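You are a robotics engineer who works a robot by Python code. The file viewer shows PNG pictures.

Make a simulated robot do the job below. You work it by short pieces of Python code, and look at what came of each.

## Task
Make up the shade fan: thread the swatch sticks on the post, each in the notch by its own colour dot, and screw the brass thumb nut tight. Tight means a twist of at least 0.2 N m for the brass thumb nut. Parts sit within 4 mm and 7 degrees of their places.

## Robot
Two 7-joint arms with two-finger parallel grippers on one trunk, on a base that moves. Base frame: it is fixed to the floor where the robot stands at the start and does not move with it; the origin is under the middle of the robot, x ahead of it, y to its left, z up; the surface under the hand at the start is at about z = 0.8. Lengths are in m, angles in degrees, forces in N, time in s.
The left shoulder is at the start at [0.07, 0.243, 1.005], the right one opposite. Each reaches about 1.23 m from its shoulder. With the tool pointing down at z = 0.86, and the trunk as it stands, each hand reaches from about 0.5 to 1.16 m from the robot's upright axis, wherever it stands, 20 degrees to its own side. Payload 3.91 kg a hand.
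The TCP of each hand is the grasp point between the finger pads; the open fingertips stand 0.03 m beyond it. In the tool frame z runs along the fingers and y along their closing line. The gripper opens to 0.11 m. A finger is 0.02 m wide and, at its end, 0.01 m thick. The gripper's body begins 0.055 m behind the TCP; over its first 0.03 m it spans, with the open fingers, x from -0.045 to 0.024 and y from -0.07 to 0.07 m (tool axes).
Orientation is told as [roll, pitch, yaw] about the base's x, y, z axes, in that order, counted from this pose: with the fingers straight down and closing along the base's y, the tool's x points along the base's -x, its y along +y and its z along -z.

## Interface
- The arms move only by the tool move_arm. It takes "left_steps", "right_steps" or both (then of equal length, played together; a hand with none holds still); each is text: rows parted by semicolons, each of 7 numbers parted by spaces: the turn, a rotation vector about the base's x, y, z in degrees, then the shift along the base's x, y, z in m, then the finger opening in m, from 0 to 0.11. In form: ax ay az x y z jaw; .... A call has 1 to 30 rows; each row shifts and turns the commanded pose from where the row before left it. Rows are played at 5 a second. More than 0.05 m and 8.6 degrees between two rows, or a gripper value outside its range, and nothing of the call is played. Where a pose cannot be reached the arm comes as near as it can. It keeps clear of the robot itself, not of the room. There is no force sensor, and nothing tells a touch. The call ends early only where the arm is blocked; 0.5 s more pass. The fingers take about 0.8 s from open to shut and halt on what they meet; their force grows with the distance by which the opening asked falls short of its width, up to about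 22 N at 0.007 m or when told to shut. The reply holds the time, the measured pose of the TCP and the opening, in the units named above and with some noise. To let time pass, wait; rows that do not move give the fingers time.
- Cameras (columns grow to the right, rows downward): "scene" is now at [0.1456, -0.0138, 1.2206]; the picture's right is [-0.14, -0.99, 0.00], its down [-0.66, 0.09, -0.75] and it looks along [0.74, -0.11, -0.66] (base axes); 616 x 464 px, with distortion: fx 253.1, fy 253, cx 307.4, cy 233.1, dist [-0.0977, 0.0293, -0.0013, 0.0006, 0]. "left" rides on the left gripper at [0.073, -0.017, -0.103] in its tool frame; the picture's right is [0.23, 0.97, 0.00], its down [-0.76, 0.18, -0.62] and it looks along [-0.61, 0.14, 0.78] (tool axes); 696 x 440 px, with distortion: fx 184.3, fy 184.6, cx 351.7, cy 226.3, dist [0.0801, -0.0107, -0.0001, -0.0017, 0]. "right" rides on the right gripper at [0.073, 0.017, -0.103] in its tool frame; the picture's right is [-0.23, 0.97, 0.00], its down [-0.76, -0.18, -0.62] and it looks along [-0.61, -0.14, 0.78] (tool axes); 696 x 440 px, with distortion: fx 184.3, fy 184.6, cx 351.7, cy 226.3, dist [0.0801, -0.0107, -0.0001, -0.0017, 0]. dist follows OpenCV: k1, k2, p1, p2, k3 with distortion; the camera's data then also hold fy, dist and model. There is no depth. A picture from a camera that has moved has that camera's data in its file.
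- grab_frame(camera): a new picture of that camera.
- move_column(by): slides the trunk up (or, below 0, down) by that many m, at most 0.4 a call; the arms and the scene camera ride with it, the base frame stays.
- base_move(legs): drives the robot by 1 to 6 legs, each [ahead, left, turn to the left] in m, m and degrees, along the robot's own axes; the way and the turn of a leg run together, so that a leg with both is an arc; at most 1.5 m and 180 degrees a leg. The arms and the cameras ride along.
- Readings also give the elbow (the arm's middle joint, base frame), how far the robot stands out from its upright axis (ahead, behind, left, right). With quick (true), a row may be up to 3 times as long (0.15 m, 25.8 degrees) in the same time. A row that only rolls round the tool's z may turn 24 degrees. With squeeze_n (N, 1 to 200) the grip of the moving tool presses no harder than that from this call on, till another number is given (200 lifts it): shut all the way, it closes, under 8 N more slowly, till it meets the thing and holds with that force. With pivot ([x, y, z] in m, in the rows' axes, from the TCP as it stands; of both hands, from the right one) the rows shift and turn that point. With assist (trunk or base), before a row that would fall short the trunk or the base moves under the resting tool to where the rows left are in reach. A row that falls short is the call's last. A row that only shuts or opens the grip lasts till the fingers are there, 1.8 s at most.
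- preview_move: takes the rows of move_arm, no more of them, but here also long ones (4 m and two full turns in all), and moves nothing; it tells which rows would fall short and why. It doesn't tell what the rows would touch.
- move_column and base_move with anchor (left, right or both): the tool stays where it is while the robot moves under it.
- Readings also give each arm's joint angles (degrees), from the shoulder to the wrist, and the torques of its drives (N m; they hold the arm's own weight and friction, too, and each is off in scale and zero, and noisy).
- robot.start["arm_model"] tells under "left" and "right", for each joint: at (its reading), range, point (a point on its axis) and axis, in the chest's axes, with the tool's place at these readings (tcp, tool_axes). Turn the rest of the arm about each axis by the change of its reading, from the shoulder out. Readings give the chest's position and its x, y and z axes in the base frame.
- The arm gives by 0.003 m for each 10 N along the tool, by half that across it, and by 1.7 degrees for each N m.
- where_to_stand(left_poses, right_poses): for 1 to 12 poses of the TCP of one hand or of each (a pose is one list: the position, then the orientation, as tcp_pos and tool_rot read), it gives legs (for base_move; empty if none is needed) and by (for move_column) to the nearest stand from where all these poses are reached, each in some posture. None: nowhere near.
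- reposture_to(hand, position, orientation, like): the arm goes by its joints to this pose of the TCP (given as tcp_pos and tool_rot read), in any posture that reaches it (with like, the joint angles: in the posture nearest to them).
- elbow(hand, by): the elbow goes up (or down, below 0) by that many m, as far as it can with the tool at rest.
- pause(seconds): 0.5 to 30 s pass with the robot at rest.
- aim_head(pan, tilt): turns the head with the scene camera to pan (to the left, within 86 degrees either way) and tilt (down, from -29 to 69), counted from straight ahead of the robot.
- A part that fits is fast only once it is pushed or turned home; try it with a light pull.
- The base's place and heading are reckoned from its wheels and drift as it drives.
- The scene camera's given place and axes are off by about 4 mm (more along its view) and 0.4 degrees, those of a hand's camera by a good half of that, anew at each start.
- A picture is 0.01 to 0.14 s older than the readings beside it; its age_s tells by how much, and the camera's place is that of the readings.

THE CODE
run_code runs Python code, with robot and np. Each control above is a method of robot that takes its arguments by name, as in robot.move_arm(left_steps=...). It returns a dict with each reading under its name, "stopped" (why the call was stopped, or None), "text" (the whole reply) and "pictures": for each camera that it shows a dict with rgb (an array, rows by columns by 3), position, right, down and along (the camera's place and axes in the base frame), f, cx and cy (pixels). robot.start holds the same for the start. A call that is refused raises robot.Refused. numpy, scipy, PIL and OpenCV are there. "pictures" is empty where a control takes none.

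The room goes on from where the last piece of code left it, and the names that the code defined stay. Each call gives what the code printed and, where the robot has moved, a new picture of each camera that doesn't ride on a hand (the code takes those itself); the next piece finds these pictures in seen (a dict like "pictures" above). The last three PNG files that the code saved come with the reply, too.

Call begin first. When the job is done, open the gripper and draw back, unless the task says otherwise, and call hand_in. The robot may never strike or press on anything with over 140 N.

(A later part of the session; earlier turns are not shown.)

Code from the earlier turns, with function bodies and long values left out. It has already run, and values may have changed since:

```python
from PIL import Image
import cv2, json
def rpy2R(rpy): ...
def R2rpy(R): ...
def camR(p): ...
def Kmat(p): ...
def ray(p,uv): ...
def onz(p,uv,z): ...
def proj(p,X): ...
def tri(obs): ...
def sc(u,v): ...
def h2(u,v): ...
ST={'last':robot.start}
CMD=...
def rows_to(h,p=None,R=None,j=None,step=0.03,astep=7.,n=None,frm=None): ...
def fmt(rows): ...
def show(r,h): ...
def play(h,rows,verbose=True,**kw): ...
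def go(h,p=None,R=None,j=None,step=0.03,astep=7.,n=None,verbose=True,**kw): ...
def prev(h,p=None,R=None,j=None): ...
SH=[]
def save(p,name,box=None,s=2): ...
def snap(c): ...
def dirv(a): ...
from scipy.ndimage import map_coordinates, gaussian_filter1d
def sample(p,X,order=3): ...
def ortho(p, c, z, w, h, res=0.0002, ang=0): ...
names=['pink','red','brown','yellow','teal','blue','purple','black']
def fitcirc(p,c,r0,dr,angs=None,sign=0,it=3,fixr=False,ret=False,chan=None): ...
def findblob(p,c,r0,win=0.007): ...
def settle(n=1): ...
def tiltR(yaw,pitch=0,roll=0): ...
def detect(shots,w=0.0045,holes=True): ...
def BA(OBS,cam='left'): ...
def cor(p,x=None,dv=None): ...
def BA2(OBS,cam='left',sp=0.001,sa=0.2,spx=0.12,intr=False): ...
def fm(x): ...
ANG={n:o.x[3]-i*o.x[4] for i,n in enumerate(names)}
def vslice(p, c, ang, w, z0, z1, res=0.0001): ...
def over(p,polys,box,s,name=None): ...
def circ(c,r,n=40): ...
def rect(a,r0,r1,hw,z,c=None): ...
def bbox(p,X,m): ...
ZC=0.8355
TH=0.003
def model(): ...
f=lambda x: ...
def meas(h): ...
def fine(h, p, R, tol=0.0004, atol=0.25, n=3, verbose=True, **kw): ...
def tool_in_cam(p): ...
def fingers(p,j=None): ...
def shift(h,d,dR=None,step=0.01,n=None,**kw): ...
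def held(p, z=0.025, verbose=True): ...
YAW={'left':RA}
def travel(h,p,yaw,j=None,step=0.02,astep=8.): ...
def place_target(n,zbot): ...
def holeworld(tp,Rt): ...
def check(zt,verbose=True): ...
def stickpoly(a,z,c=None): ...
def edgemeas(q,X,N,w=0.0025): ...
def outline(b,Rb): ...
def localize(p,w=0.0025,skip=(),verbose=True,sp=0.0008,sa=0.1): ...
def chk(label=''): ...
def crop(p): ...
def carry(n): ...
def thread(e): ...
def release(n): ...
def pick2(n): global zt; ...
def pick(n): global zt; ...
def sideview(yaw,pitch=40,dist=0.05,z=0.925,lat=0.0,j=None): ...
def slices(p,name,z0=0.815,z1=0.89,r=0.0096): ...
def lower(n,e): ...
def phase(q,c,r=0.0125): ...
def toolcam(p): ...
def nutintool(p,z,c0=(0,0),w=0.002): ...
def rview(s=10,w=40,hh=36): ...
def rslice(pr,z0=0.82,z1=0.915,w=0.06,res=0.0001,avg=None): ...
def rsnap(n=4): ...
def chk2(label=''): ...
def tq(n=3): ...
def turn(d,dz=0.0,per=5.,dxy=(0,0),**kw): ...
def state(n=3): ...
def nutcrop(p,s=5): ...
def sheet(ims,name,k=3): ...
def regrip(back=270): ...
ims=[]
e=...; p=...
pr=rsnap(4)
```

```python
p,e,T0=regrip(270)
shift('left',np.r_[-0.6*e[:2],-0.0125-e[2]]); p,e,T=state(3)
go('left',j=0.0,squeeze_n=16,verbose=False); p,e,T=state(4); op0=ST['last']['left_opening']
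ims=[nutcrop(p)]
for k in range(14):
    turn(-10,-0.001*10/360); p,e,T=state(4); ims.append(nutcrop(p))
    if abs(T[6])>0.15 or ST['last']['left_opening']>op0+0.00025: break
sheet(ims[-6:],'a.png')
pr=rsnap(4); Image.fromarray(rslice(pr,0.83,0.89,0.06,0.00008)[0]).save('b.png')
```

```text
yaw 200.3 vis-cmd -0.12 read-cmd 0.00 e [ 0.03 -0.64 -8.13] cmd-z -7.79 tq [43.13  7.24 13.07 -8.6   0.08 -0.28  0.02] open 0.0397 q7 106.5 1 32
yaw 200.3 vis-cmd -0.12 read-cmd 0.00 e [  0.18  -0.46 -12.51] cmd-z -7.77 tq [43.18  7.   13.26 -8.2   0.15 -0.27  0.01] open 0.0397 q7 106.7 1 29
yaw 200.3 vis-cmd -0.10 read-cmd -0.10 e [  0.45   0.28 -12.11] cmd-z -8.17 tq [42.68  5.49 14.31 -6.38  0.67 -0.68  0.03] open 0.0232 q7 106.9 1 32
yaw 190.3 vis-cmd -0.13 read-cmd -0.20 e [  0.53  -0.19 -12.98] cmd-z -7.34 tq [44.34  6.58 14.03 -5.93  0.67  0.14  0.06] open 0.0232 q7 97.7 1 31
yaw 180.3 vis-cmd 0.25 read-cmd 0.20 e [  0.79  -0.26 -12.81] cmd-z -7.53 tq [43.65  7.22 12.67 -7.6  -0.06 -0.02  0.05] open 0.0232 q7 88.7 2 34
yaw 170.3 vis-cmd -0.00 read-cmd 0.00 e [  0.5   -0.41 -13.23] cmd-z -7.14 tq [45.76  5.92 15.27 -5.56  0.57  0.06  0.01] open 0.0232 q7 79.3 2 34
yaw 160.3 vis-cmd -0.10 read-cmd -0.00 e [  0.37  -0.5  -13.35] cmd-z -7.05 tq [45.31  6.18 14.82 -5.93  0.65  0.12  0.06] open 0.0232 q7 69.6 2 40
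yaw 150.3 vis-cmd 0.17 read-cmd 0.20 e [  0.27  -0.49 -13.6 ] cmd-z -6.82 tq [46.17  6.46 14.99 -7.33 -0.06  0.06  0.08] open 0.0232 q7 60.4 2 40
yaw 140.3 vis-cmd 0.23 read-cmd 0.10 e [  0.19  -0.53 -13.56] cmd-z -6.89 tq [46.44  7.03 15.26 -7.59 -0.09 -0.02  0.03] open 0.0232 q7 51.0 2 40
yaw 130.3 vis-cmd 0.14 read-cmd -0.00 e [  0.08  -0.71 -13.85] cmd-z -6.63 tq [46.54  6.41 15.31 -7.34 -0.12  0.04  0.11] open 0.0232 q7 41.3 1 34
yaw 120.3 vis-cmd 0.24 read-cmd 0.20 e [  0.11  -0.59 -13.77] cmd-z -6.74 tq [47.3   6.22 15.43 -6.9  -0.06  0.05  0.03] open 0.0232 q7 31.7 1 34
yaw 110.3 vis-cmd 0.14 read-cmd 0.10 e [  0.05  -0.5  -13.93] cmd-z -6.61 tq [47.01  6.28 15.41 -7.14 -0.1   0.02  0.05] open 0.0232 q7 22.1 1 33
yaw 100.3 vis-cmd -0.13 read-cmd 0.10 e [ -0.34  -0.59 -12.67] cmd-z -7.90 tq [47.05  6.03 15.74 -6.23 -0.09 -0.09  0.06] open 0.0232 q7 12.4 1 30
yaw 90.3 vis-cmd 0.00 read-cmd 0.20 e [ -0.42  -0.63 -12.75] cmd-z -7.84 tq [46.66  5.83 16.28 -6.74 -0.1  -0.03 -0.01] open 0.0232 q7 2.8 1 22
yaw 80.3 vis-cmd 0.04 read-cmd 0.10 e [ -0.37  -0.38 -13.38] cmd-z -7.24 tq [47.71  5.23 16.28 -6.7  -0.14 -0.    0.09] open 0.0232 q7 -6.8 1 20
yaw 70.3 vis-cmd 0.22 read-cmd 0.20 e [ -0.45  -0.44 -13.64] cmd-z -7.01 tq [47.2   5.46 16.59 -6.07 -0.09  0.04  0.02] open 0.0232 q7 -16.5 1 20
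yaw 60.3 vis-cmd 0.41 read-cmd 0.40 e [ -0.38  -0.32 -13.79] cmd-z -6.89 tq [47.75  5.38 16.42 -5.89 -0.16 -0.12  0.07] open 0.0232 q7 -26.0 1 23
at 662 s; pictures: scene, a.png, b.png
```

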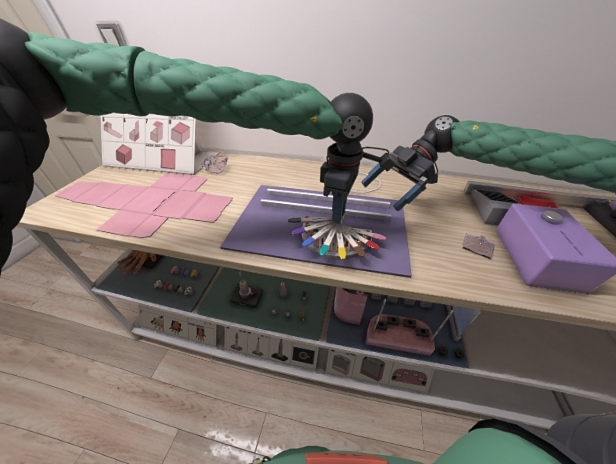

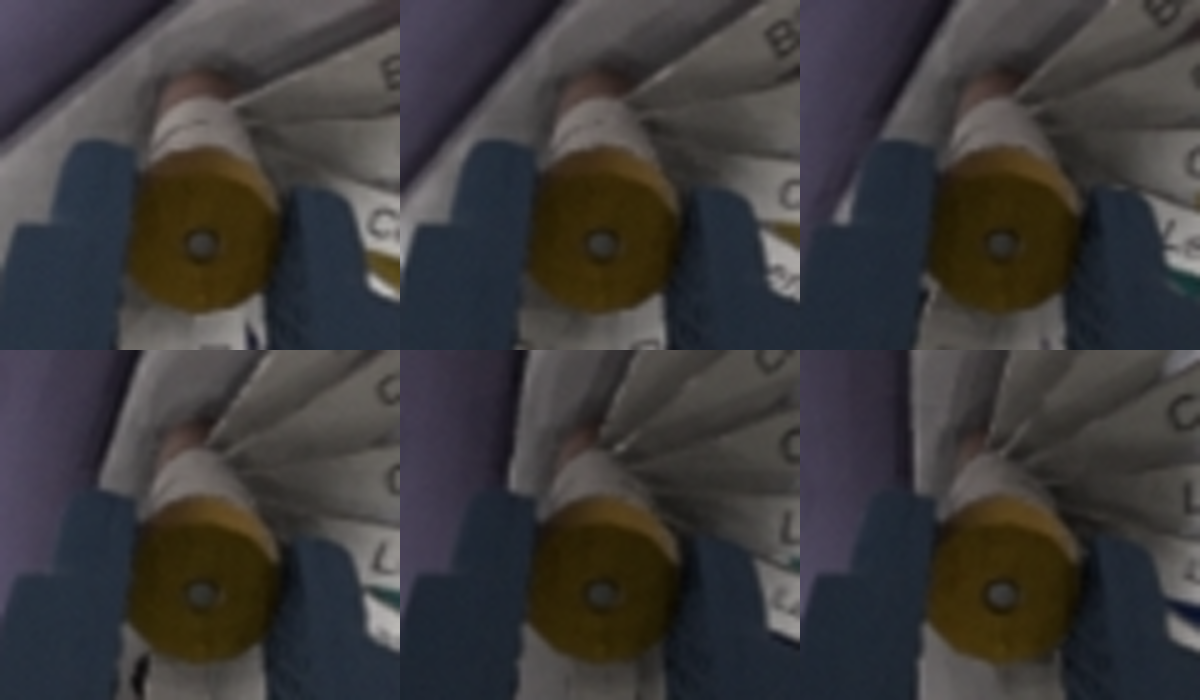

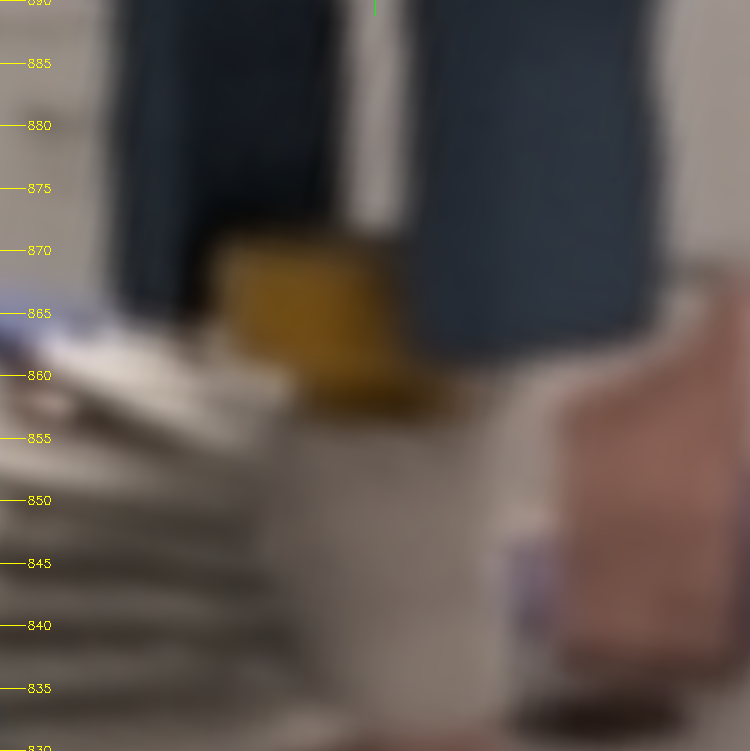

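```python
ims=[]
for k in range(17):
    turn(-7.5,-0.0005*7.5/360,per=3.75); p,e,T=state(4); ims.append(nutcrop(p))
    if abs(T[6])>0.17 or ST['last']['left_opening']>op0+0.00025: break
sheet(ims[-6:],'a.png')
pr=rsnap(4); Image.fromarray(rslice(pr,0.83,0.89,0.06,0.00008)[0]).save('b.png')
```

```text
yaw 52.8 vis-cmd 0.25 read-cmd 0.20 e [ -0.74  -0.36 -13.44] cmd-z -7.24 tq [47.63  5.18 16.6  -5.93 -0.14 -0.04 -0.01] open 0.0232 q7 -33.7 1 22
yaw 45.3 vis-cmd 0.40 read-cmd 0.30 e [ -0.71  -0.27 -13.52] cmd-z -7.18 tq [48.54  5.72 16.71 -7.64 -0.84 -0.26 -0.01] open 0.0232 q7 -40.9 1 21
yaw 37.8 vis-cmd 0.36 read-cmd 0.10 e [ -0.62  -0.02 -13.73] cmd-z -6.98 tq [47.96  5.08 16.7  -5.6  -0.04 -0.11  0.02] open 0.0232 q7 -48.3 1 21
yaw 30.3 vis-cmd 0.36 read-cmd 0.40 e [ -0.81  -0.03 -13.1 ] cmd-z -7.61 tq [47.54  5.3  16.47 -7.31 -0.79 -0.34  0.06] open 0.0232 q7 -55.8 1 21
yaw 22.8 vis-cmd 0.04 read-cmd 0.00 e [ -0.5   -0.26 -14.17] cmd-z -6.56 tq [47.25  2.33 17.88 -4.96 -0.   -0.86 -0.01] open 0.0232 q7 -63.4 0 23
yaw 15.3 vis-cmd 0.07 read-cmd 0.10 e [ -0.74   0.08 -13.1 ] cmd-z -7.64 tq [48.38  1.88 17.84 -5.28 -0.05 -0.88 -0.05] open 0.0232 q7 -70.7 0 20
yaw 7.8 vis-cmd 0.12 read-cmd 0.20 e [ -0.57  -0.07 -13.39] cmd-z -7.36 tq [47.98  1.84 17.9  -5.09 -0.14 -0.84  0.07] open 0.0232 q7 -78.1 0 20
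yaw 0.3 vis-cmd 0.23 read-cmd 0.30 e [ -0.82   0.39 -12.94] cmd-z -7.82 tq [47.79  2.43 17.92 -5.1  -0.04 -0.82 -0.02] open 0.0232 q7 -85.3 0 20
yaw -7.2 vis-cmd 0.30 read-cmd 0.20 e [ -0.52   0.04 -13.69] cmd-z -7.08 tq [48.12  1.87 18.2  -4.92  0.01 -0.92 -0.04] open 0.0232 q7 -92.7 0 24
yaw -14.7 vis-cmd 0.34 read-cmd 0.10 e [ -0.61   0.08 -13.75] cmd-z -7.03 tq [48.24  1.74 18.24 -4.21  0.08 -0.82 -0.03] open 0.0232 q7 -100.1 0 25
yaw -22.2 vis-cmd 0.64 read-cmd 0.50 e [ -0.8    0.66 -12.78] cmd-z -8.01 tq [48.34  1.64 17.92 -5.   -0.04 -0.78 -0.  ] open 0.0232 q7 -107.3 0 26
yaw -29.7 vis-cmd 0.17 read-cmd -0.00 e [ -0.22   0.1  -14.37] cmd-z -6.43 tq [48.83  1.73 17.7  -4.74  0.04 -0.82  0.03] open 0.0232 q7 -115.0 0 25
yaw -37.2 vis-cmd 0.12 read-cmd -0.20 e [ -0.27   0.51 -13.9 ] cmd-z -6.91 tq [48.51  1.97 18.53 -4.61 -0.09 -1.04 -0.03] open 0.0232 q7 -122.7 0 25
yaw -44.7 vis-cmd 0.52 read-cmd 0.40 e [ -0.34  -0.02 -14.21] cmd-z -6.61 tq [48.53  3.87 17.74 -3.86  0.   -0.09  0.03] open 0.0232 q7 -129.6 0 19
yaw -52.2 vis-cmd 0.08 read-cmd 0.20 e [ -0.42   0.45 -13.92] cmd-z -6.91 tq [48.54  0.94 18.29 -4.05 -0.07 -0.88  0.04] open 0.0232 q7 -137.3 0 14
yaw -59.7 vis-cmd 0.36 read-cmd 0.30 e [ -0.57  -0.4  -14.29] cmd-z -6.55 tq [48.38  1.36 18.13 -4.37 -0.18 -0.87 -0.  ] open 0.0232 q7 -144.7 0 14
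yaw -67.2 vis-cmd 0.01 read-cmd -0.00 e [ -0.73   0.03 -13.45] cmd-z -7.40 tq [48.35  1.74 18.58 -4.43  0.   -0.97 -0.02] open 0.0232 q7 -152.4 0 16
at 709 s; pictures: scene, a.png, b.png
```

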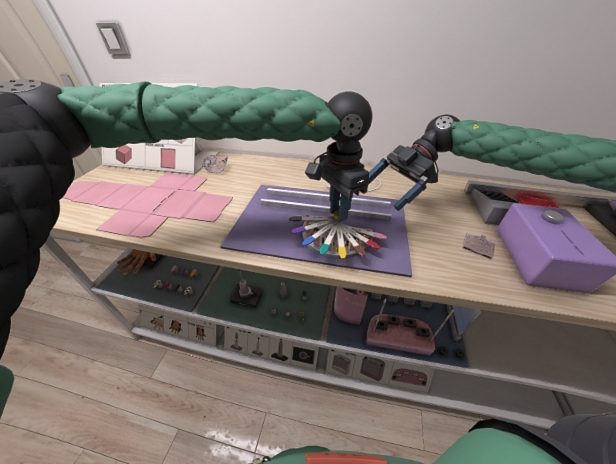

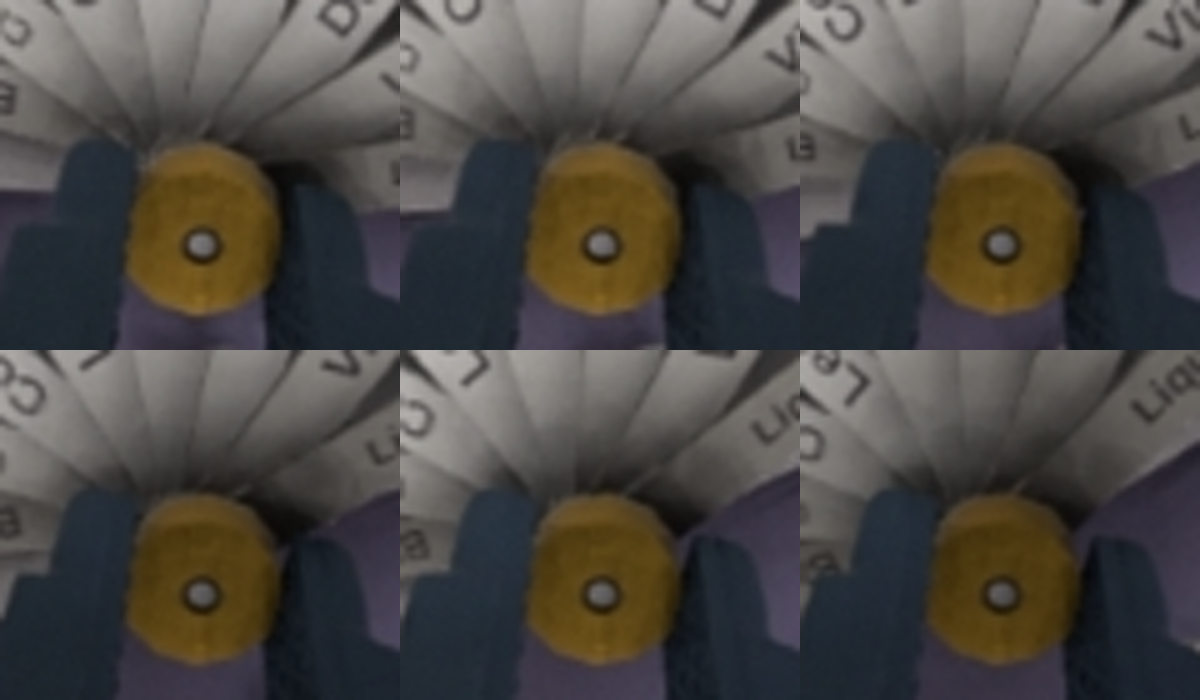

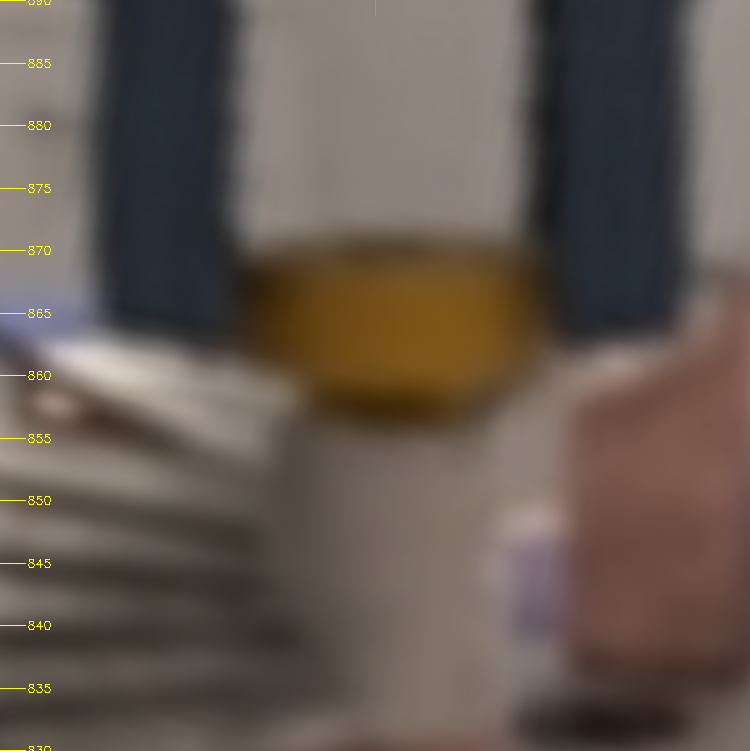

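```python
p,e,T0=regrip(240)
Image.fromarray(over(cor(p),sum([stickpoly(ANG[names[k]],ZC+TH*(k+1))[:1] for k in range(8)],[]),np.array([230,70,480,250]),5)).save('c.png')
shift('left',np.r_[-0.6*e[:2],-0.0132-e[2]]); p,e,T=state(3)
go('left',j=0.0,squeeze_n=16,verbose=False); p,e,T=state(4); op0=ST['last']['left_opening']
ims=[nutcrop(p)]
for k in range(14):
    turn(-7.5,-0.0005*7.5/360,per=3.75); p,e,T=state(4); ims.append(nutcrop(p))
    if abs(T[6])>0.15 or ST['last']['left_opening']>op0+0.00025: break
sheet(ims[-6:],'a.png')
pr=rsnap(4); Image.fromarray(rslice(pr,0.83,0.89,0.06,0.00008)[0]).save('b.png')
```

```text
yaw 172.8 vis-cmd 0.13 read-cmd -0.10 e [ 0.27  0.23 -8.15] cmd-z -9.70 tq [44.56  6.12 14.5  -7.15  0.03 -0.26 -0.09] open 0.0398 q7 81.5 2 34
yaw 172.8 vis-cmd 0.13 read-cmd -0.10 e [ -0.35  -0.07 -13.36] cmd-z -9.54 tq [44.45  5.93 14.62 -7.49  0.1  -0.29  0.06] open 0.0398 q7 81.6 2 34
yaw 172.8 vis-cmd 0.11 read-cmd 0.10 e [ -0.29  -0.47 -13.01] cmd-z -9.89 tq [43.83  6.91 13.12 -7.3  -0.06 -0.01  0.05] open 0.0247 q7 81.4 2 34
yaw 165.3 vis-cmd 0.07 read-cmd 0.00 e [ -0.41  -0.61 -13.71] cmd-z -9.20 tq [43.62  6.6  13.4  -7.08 -0.04 -0.16  0.04] open 0.0247 q7 74.4 1 38
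yaw 157.8 vis-cmd 0.23 read-cmd 0.10 e [ -0.58  -0.39 -14.1 ] cmd-z -8.82 tq [43.68  6.39 13.81 -7.44 -0.02 -0.08 -0.04] open 0.0247 q7 67.4 2 40
yaw 150.3 vis-cmd 0.35 read-cmd 0.30 e [ -0.44  -0.29 -14.45] cmd-z -8.49 tq [44.11  6.13 13.95 -6.79 -0.03  0.05  0.09] open 0.025 q7 60.6 1 40
at 730 s; pictures: scene, c.png, a.png, b.png
```

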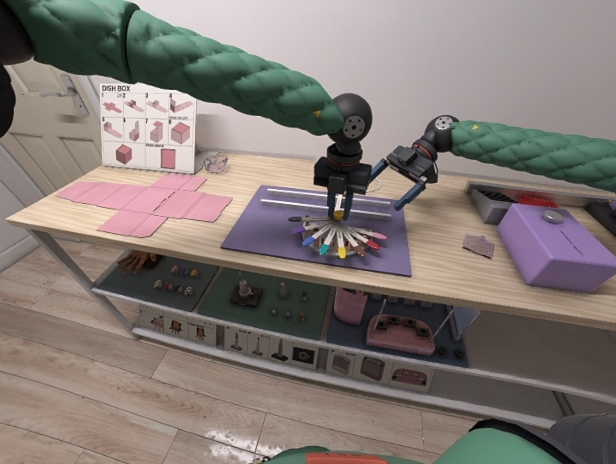

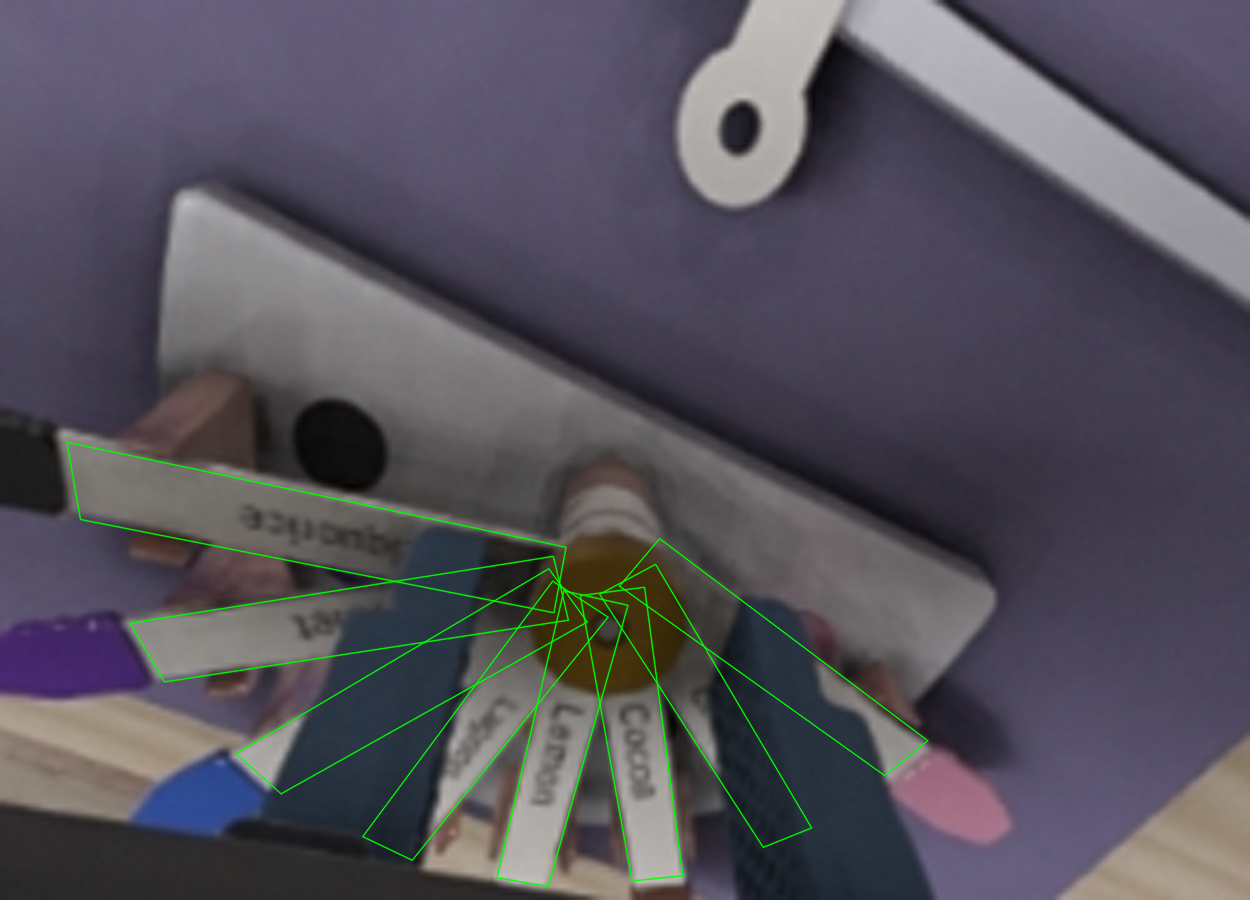

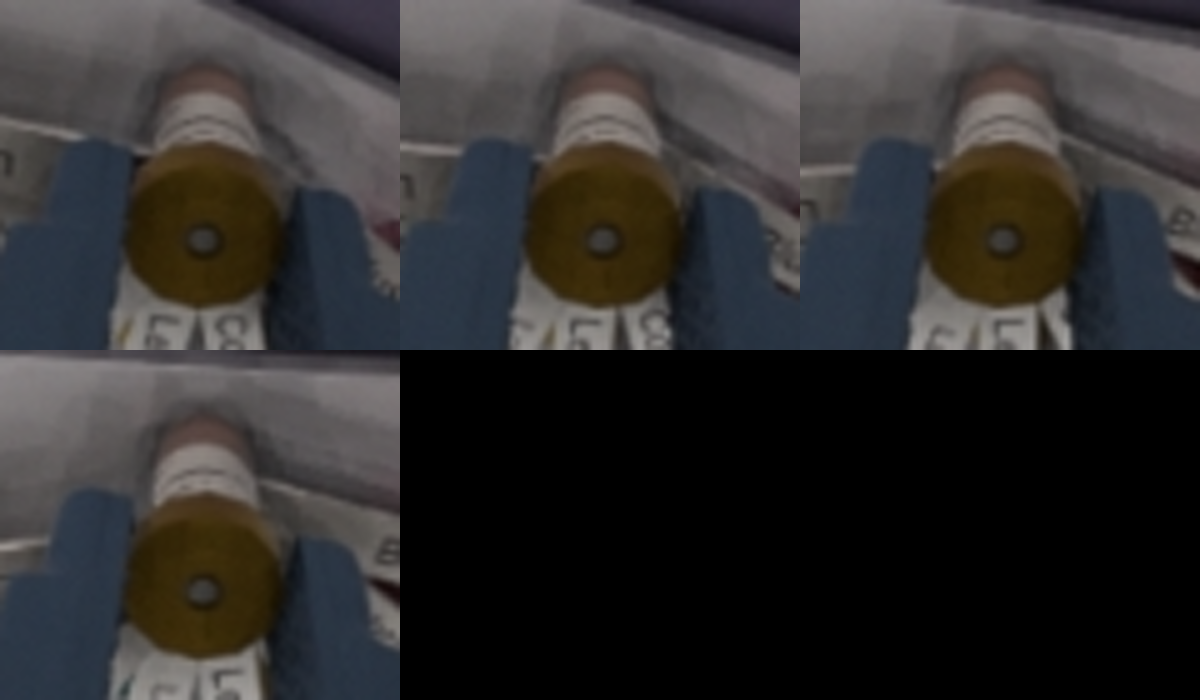

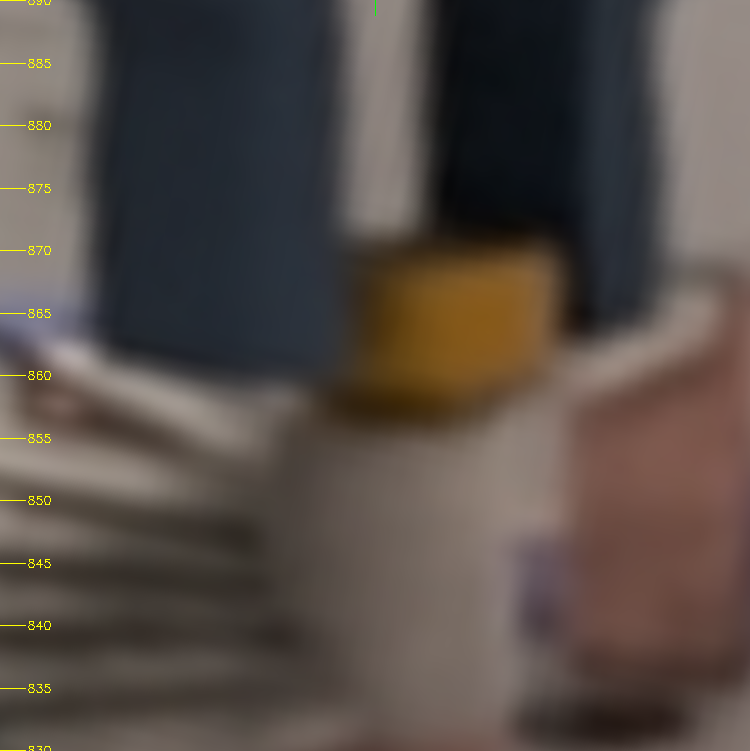

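```python
def nutphase(p,z=0.0235):
    q=toolcam(p)
    h=fitcirc(q,np.r_[0,0,-z],0.0032,0.0015,sign=1,it=3,chan=[1,1,-2.0])
    angs=np.arange(-62,62.1,1.5)
    c=h[0]; D=np.c_[np.cos(np.radians(angs)),np.sin(np.radians(angs)),0*angs]
    rs=np.arange(0.0108,0.0146,0.00005); X=c+D[:,None,:]*rs[None,:,None]
    uv=proj(q,X.reshape(-1,3)); im=q['rgb'].astype(float); ch=(im[...,0]-im[...,2])/(im.sum(2)+30)
    s=map_coordinates(ch,[uv[:,1],uv[:,0]],order=3).reshape(X.shape[:2])
    g=-gaussian_filter1d(s,7,axis=1,order=1); r=rs[g[:,8:-8].argmax(1)+8]
    th=np.radians(angs); A=np.c_[np.cos(12*th),np.sin(12*th),np.ones(len(th)),np.cos(th),np.sin(th),np.cos(2*th)]
    x=np.linalg.lstsq(A,r,rcond=None)[0]
    return np.degrees(np.arctan2(x[1],x[0]))/12,np.hypot(x[0],x[1])*1000
def lavg(n=4):
    ps=[robot.grab_frame(camera='left')['pictures']['left'] for i in range(n)]
    p=dict(ps[-1]); p['cam']='left'; p['rgb']=np.mean([x['rgb'].astype(float) for x in ps],0); return p
for p_ in [x for x in SH if x['cam']=='left'][-8:]: print(np.round(nutphase(p_),2))
print('now',nutphase(lavg()))
ims=[]
for k in range(5):
    turn(-4,0,per=2); p,e,T=state(8); pa=lavg(); print('     phase',np.round(nutphase(pa),2)); pa['rgb']=pa['rgb'].astype(np.uint8); ims.append(over(pa,[],np.array([310,150,390,220]),5))
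    if abs(T[6])>0.22: break
sheet(ims[-6:],'a.png')
```

```text
[3.53 0.16]
[4.8  0.03]
[7.21 0.15]
[9.1  0.16]
[9.88 0.13]
[10.    0.11]
[10.49  0.14]
[8.73 0.2 ]
now (np.float64(8.303071795478887), np.float64(0.17212791470146843))
yaw 146.3 vis-cmd 0.18 read-cmd 0.20 e [ -0.69  -0.04 -14.53] cmd-z -8.41 tq [44.52  5.96 14.13 -6.82 -0.02 -0.05  0.02] open 0.0249 q7 56.6 2 40
     phase [11.2   0.15]
yaw 142.3 vis-cmd 0.29 read-cmd 0.10 e [ -0.62  -0.04 -14.45] cmd-z -8.48 tq [44.78  5.67 14.48 -6.6  -0.02 -0.1   0.03] open 0.0249 q7 52.8 2 40
     phase [11.63  0.14]
yaw 138.3 vis-cmd 0.24 read-cmd 0.10 e [ -0.5   -0.07 -14.52] cmd-z -8.41 tq [44.27  3.57 15.32 -6.61  0.03 -0.95  0.  ] open 0.0246 q7 48.8 1 39
     phase [12.21  0.14]
yaw 134.3 vis-cmd 0.17 read-cmd 0.10 e [ -0.32  -0.15 -14.35] cmd-z -8.58 tq [44.66  3.77 15.2  -6.43  0.16 -0.79  0.02] open 0.0245 q7 45.2 1 36
     phase [10.76  0.12]
yaw 130.3 vis-cmd 0.03 read-cmd -0.00 e [ -0.36   0.09 -14.29] cmd-z -8.64 tq [44.71  5.75 14.27 -6.35 -0.   -0.12 -0.  ] open 0.0242 q7 41.2 1 34
     phase [-13.66   0.08]
at 754 s; pictures: scene, a.png
```

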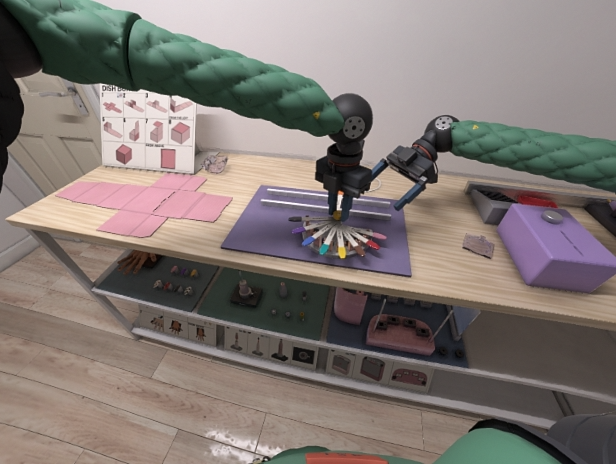

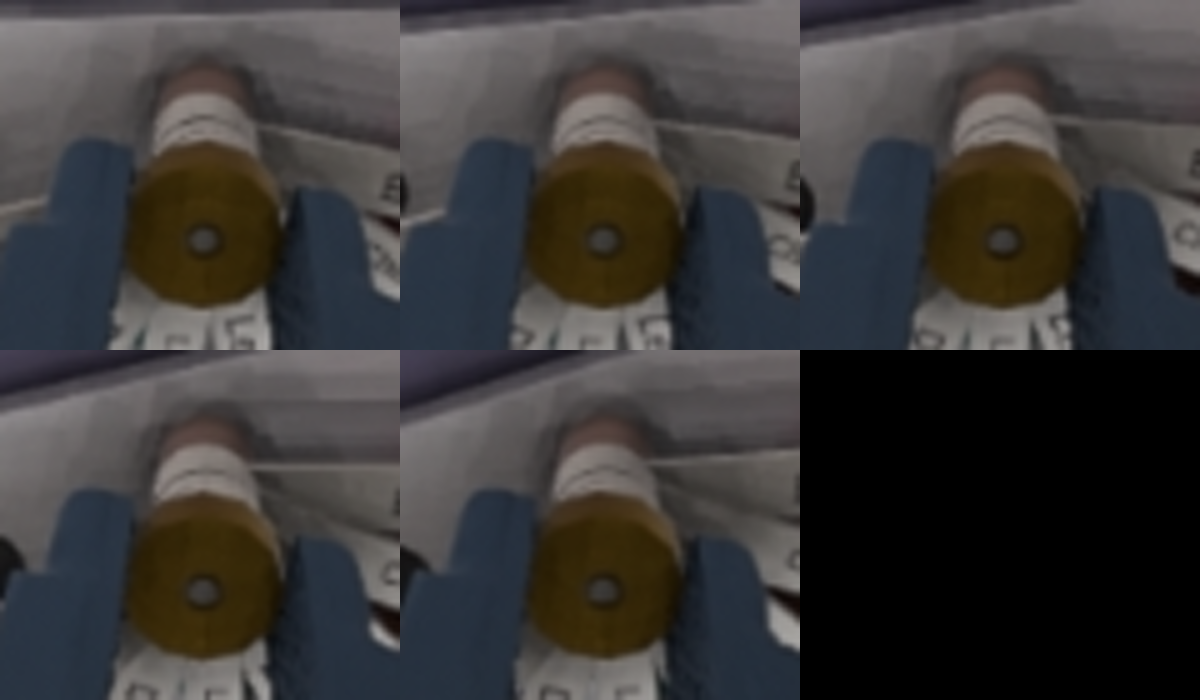

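```python
LS=[x for x in SH if x['cam']=='left']
def nutortho(p,z=0.0235,res=0.0001):
    q=toolcam(p); im,_=ortho(q,[0,0],-z,0.032,0.032,res,180)
    im=im.astype(float); m=im[110:210,110:210].mean(); im=np.clip((im/m*90),0,255).astype(np.uint8).copy()
    cv2.putText(im,'%.1f %.1f'%(R2rpy(p['left_cmd']['R'])[2],p['left_j']*1000),(5,15),0,0.5,(255,255,255),1)
    return im
sheet([nutortho(x) for x in LS[-16:-12]+LS[-9:-1][::1]+LS[-1:]][:16],'a.png',4)
for x in LS[-45:]: print(round(R2rpy(x['left_cmd']['R'])[2],1),x['left_j'],np.round(nutphase(x),2))
```

```text
-159.7 0.0397 [6.83 0.12]
-159.7 0.0397 [7.73 0.14]
-159.7 0.0232 [9.08 0.15]
-169.7 0.0232 [8.27 0.14]
-179.7 0.0232 [8.62 0.18]
170.3 0.0232 [10.18  0.18]
160.3 0.0232 [9.17 0.21]
150.3 0.0232 [7.65 0.2 ]
140.3 0.0232 [8.54 0.21]
130.3 0.0232 [6.7  0.14]
120.3 0.0232 [7.72 0.15]
110.3 0.0232 [7.83 0.13]
100.3 0.0232 [10.81  0.14]
90.3 0.0232 [6.72 0.18]
80.3 0.0232 [6.6  0.18]
70.3 0.0232 [6.97 0.22]
60.3 0.0232 [7.62 0.21]
52.8 0.0232 [11.86  0.2 ]
45.3 0.0232 [10.02  0.28]
37.8 0.0232 [-7.2   0.19]
30.3 0.0232 [-11.7    0.16]
22.8 0.0232 [4.94 0.34]
15.3 0.0232 [2.57 0.13]
7.8 0.0232 [5.17 0.07]
0.3 0.0232 [2.49 0.1 ]
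-7.2 0.0232 [10.03  0.09]
-14.7 0.0232 [-3.23  0.05]
-22.2 0.0232 [0.14 0.2 ]
-29.7 0.0232 [0.1  0.14]
-37.2 0.0232 [0.02 0.1 ]
-44.7 0.0232 [10.51  0.11]
-52.2 0.0232 [2.29 0.11]
-59.7 0.0232 [3.53 0.16]
-67.2 0.0232 [4.8  0.03]
172.8 0.0398 [7.21 0.15]
172.8 0.0398 [9.1  0.16]
172.8 0.0247 [9.88 0.13]
165.3 0.0247 [10.    0.11]
157.8 0.0247 [10.49  0.14]
150.3 0.025 [8.73 0.2 ]
146.3 0.0249 [11.06  0.18]
142.3 0.0249 [11.58  0.13]
138.3 0.0246 [11.46  0.14]
134.3 0.0245 [11.26  0.11]
130.3 0.0242 [-14.97   0.1 ]
at 754 s; pictures: a.png
```

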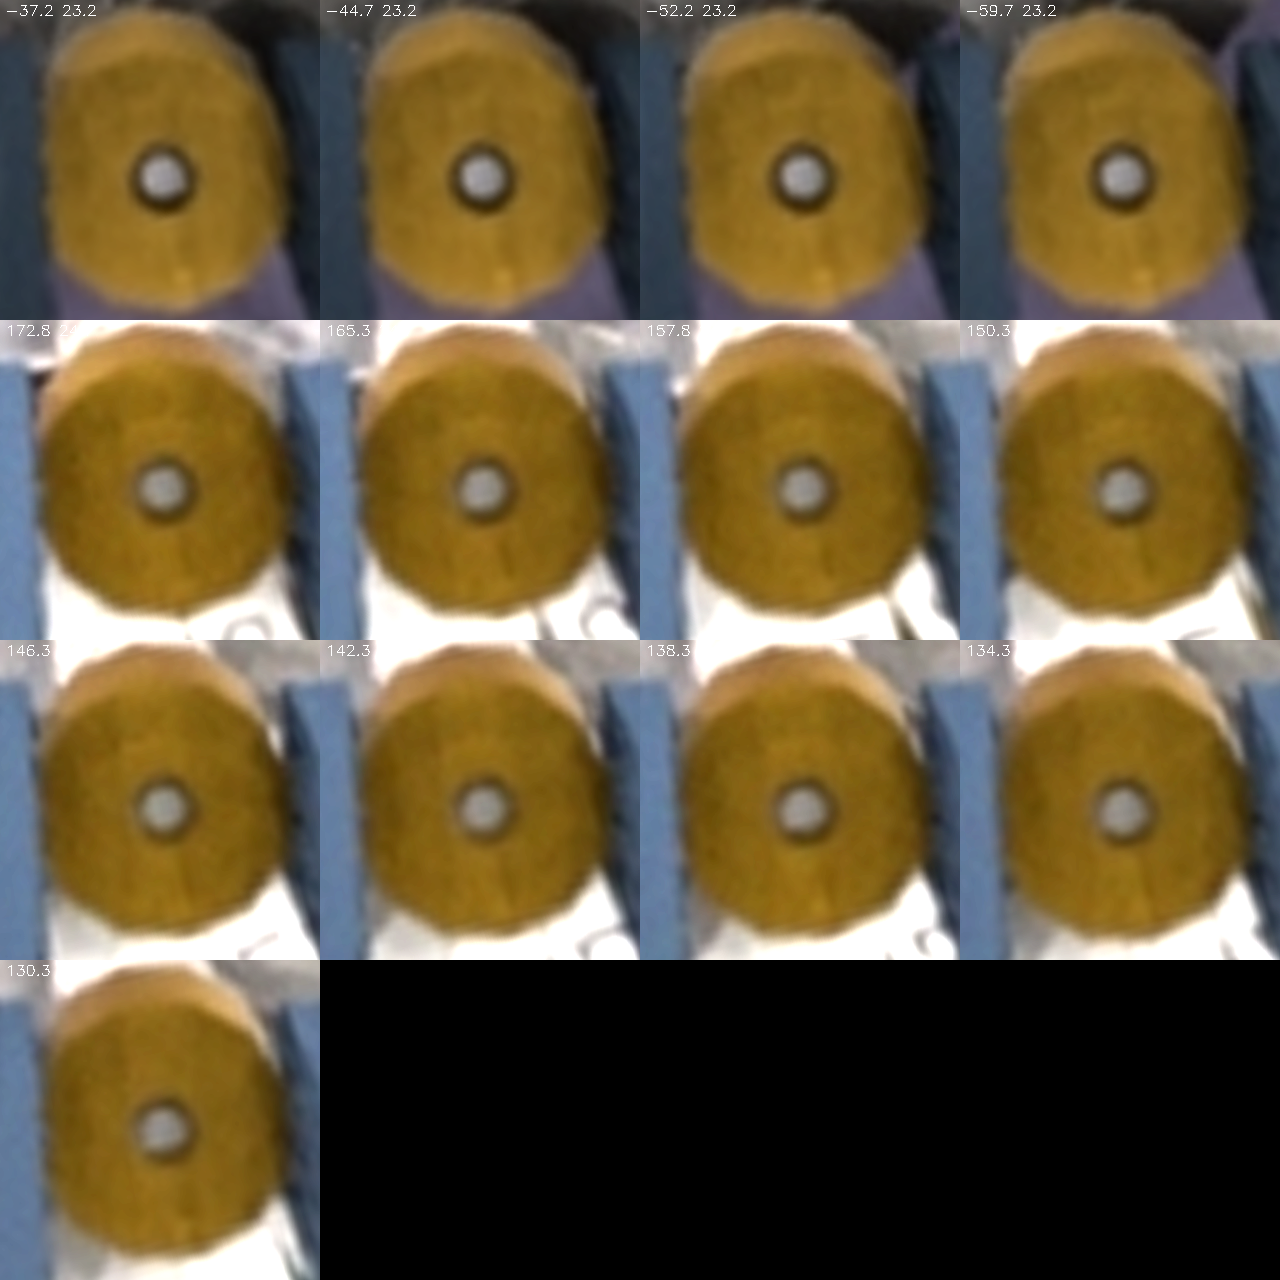

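```python
def tstep(d,per=5):
    r=turn(d,0,per=per); t0=r['left_joint torques'][6]; o0=r['left_opening']; y0=r['left_tool_rot'][2]
    T=[]
    for i in range(3):
        ST['last']=robot.pause(seconds=0.5); T.append(ST['last']['left_joint torques'][6])
    pa=lavg(); ph=nutphase(pa)
    print('yaw %.1f lag %.1f tq0 %.2f then'%(YAW['left'],(y0-YAW['left']+180)%360-180,t0),T,'open',o0,ST['last']['left_opening'],'phase %.1f amp %.2f'%ph)
    pa['left_cmd']=dict(CMD['left']); pa['left_j']=o0
    return pa,t0
ims=[]
for k in range(8):
    pa,t0=tstep(-5); ims.append(nutortho(pa))
    if abs(t0)>0.45: break
sheet(ims,'a.png',4)
p,e,T=state(2)
Image.fromarray(over(cor(p),sum([stickpoly(ANG[names[k]],ZC+TH*(k+1))[:1] for k in range(8)],[]),np.array([230,50,500,250]),5)).save('c.png')
```

```text
yaw 125.3 lag 0.3 tq0 0.07 then [-0.09, 0.04, -0.02] open 0.0237 0.0236 phase -9.3 amp 0.08
yaw 120.3 lag 0.0 tq0 -0.07 then [-0.1, -0.13, 0.0] open 0.0236 0.0236 phase -10.7 amp 0.10
yaw 115.3 lag 0.2 tq0 0.23 then [-0.06, -0.03, -0.02] open 0.0236 0.0236 phase -8.4 amp 0.08
yaw 110.3 lag -0.1 tq0 -0.01 then [0.0, -0.01, 0.03] open 0.0236 0.0236 phase -9.6 amp 0.08
yaw 105.3 lag 0.3 tq0 -0.03 then [0.03, 0.0, 0.08] open 0.0236 0.0236 phase -9.2 amp 0.09
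yaw 100.3 lag 0.0 tq0 -0.02 then [0.08, 0.07, 0.07] open 0.0236 0.0236 phase -9.0 amp 0.10
yaw 95.3 lag 0.3 tq0 0.09 then [-0.02, 0.0, -0.13] open 0.0236 0.0236 phase -8.4 amp 0.16
yaw 90.3 lag 0.2 tq0 -0.12 then [0.02, 0.01, -0.07] open 0.0236 0.0236 phase -7.0 amp 0.10
yaw 90.3 vis-cmd -0.30 read-cmd 0.10 e [  0.08   0.39 -14.66] cmd-z -8.28 tq [47.39  2.85 17.01 -6.06  0.02 -0.85  0.06] open 0.0236 q7 2.8 1 21
at 772 s; pictures: scene, a.png, c.png
```

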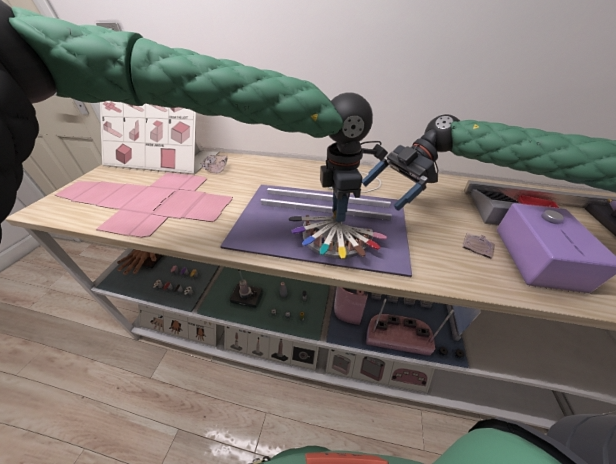

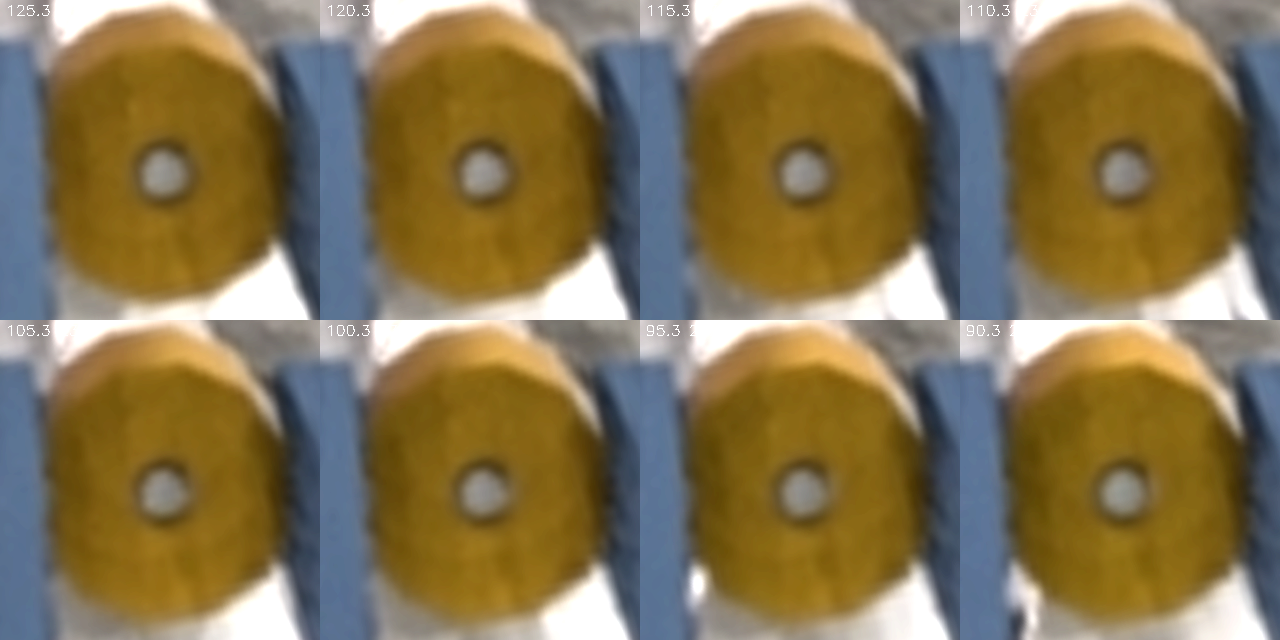

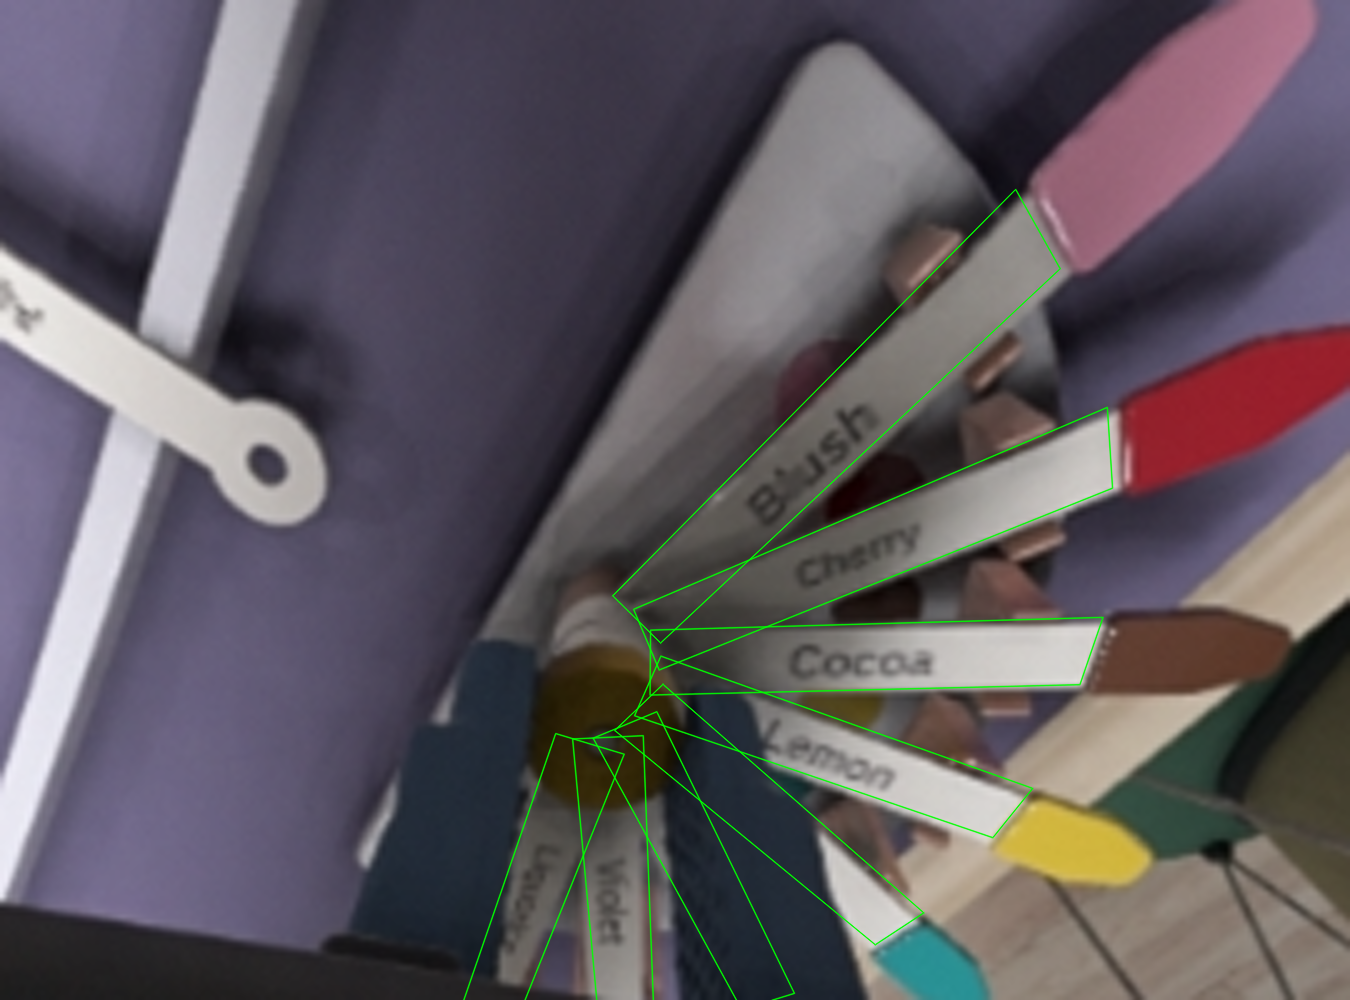

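```python
ims=[]; op0=ST['last']['left_opening']; hist=[]
for k in range(20):
    pa,t0=tstep(-7.5); ims.append(nutortho(pa)); hist.append(t0)
    if abs(np.mean(hist[-2:]))>0.25 or ST['last']['left_opening']>op0+0.00035: break
sheet(ims[-8:],'a.png',4)
p,e,T=state(4)
pr=rsnap(4); Image.fromarray(rslice(pr,0.83,0.89,0.06,0.00008)[0]).save('b.png')
```

```text
yaw 82.8 lag -0.1 tq0 0.00 then [-0.1, -0.01, 0.0] open 0.0236 0.0236 phase -7.2 amp 0.10
yaw 75.3 lag 0.1 tq0 0.07 then [-0.03, -0.04, -0.17] open 0.0236 0.0236 phase -9.2 amp 0.14
yaw 67.8 lag 0.0 tq0 -0.07 then [0.03, -0.09, 0.11] open 0.0236 0.0236 phase -7.4 amp 0.09
yaw 60.3 lag 0.4 tq0 -0.03 then [0.03, -0.01, 0.03] open 0.0236 0.0236 phase -6.2 amp 0.08
yaw 52.8 lag 0.4 tq0 0.06 then [-0.02, 0.1, 0.04] open 0.0236 0.0236 phase 11.5 amp 0.06
yaw 45.3 lag 0.4 tq0 -0.14 then [0.03, -0.14, 0.07] open 0.0236 0.0236 phase 6.5 amp 0.13
yaw 37.8 lag 0.4 tq0 0.08 then [-0.09, -0.06, 0.08] open 0.0236 0.0236 phase 2.1 amp 0.04
yaw 30.3 lag 0.3 tq0 0.03 then [-0.05, -0.23, -0.07] open 0.0236 0.0236 phase -14.6 amp 0.16
yaw 22.8 lag 0.4 tq0 -0.10 then [0.09, -0.05, 0.1] open 0.0236 0.0236 phase 8.1 amp 0.19
yaw 15.3 lag 0.0 tq0 0.05 then [0.02, -0.09, -0.05] open 0.0236 0.0236 phase 10.6 amp 0.09
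yaw 7.8 lag 0.2 tq0 0.00 then [-0.18, 0.06, -0.03] open 0.0236 0.0236 phase 9.5 amp 0.25
yaw 0.3 lag 0.4 tq0 0.13 then [-0.07, 0.11, 0.02] open 0.0236 0.0236 phase 10.3 amp 0.08
yaw -7.2 lag 0.3 tq0 0.09 then [-0.03, -0.07, -0.07] open 0.0236 0.0236 phase 6.7 amp 0.10
yaw -14.7 lag 0.4 tq0 -0.04 then [0.02, -0.03, 0.01] open 0.0236 0.0236 phase 10.2 amp 0.16
yaw -22.2 lag 0.3 tq0 -0.01 then [-0.07, 0.09, -0.08] open 0.0236 0.0236 phase 8.1 amp 0.26
yaw -29.7 lag 0.4 tq0 -0.06 then [-0.02, 0.14, -0.04] open 0.0236 0.0236 phase 9.6 amp 0.19
yaw -37.2 lag 0.4 tq0 0.16 then [0.07, -0.03, 0.06] open 0.0236 0.0236 phase 8.2 amp 0.23
yaw -44.7 lag 0.1 tq0 0.06 then [-0.08, 0.04, -0.09] open 0.0236 0.0236 phase 9.3 amp 0.09
yaw -52.2 lag 0.1 tq0 -0.03 then [-0.09, 0.0, 0.07] open 0.0236 0.0236 phase 10.3 amp 0.09
yaw -59.7 lag 0.3 tq0 0.05 then [0.01, 0.08, 0.04] open 0.0236 0.0236 phase 13.4 amp 0.19
yaw -59.7 vis-cmd 0.33 read-cmd 0.30 e [ -0.74  -1.49 -14.9 ] cmd-z -8.03 tq [48.17  3.8  17.05 -4.03 -0.08 -0.01  0.1 ] open 0.0236 q7 -144.6 0 14
at 818 s; pictures: scene, a.png, b.png
```

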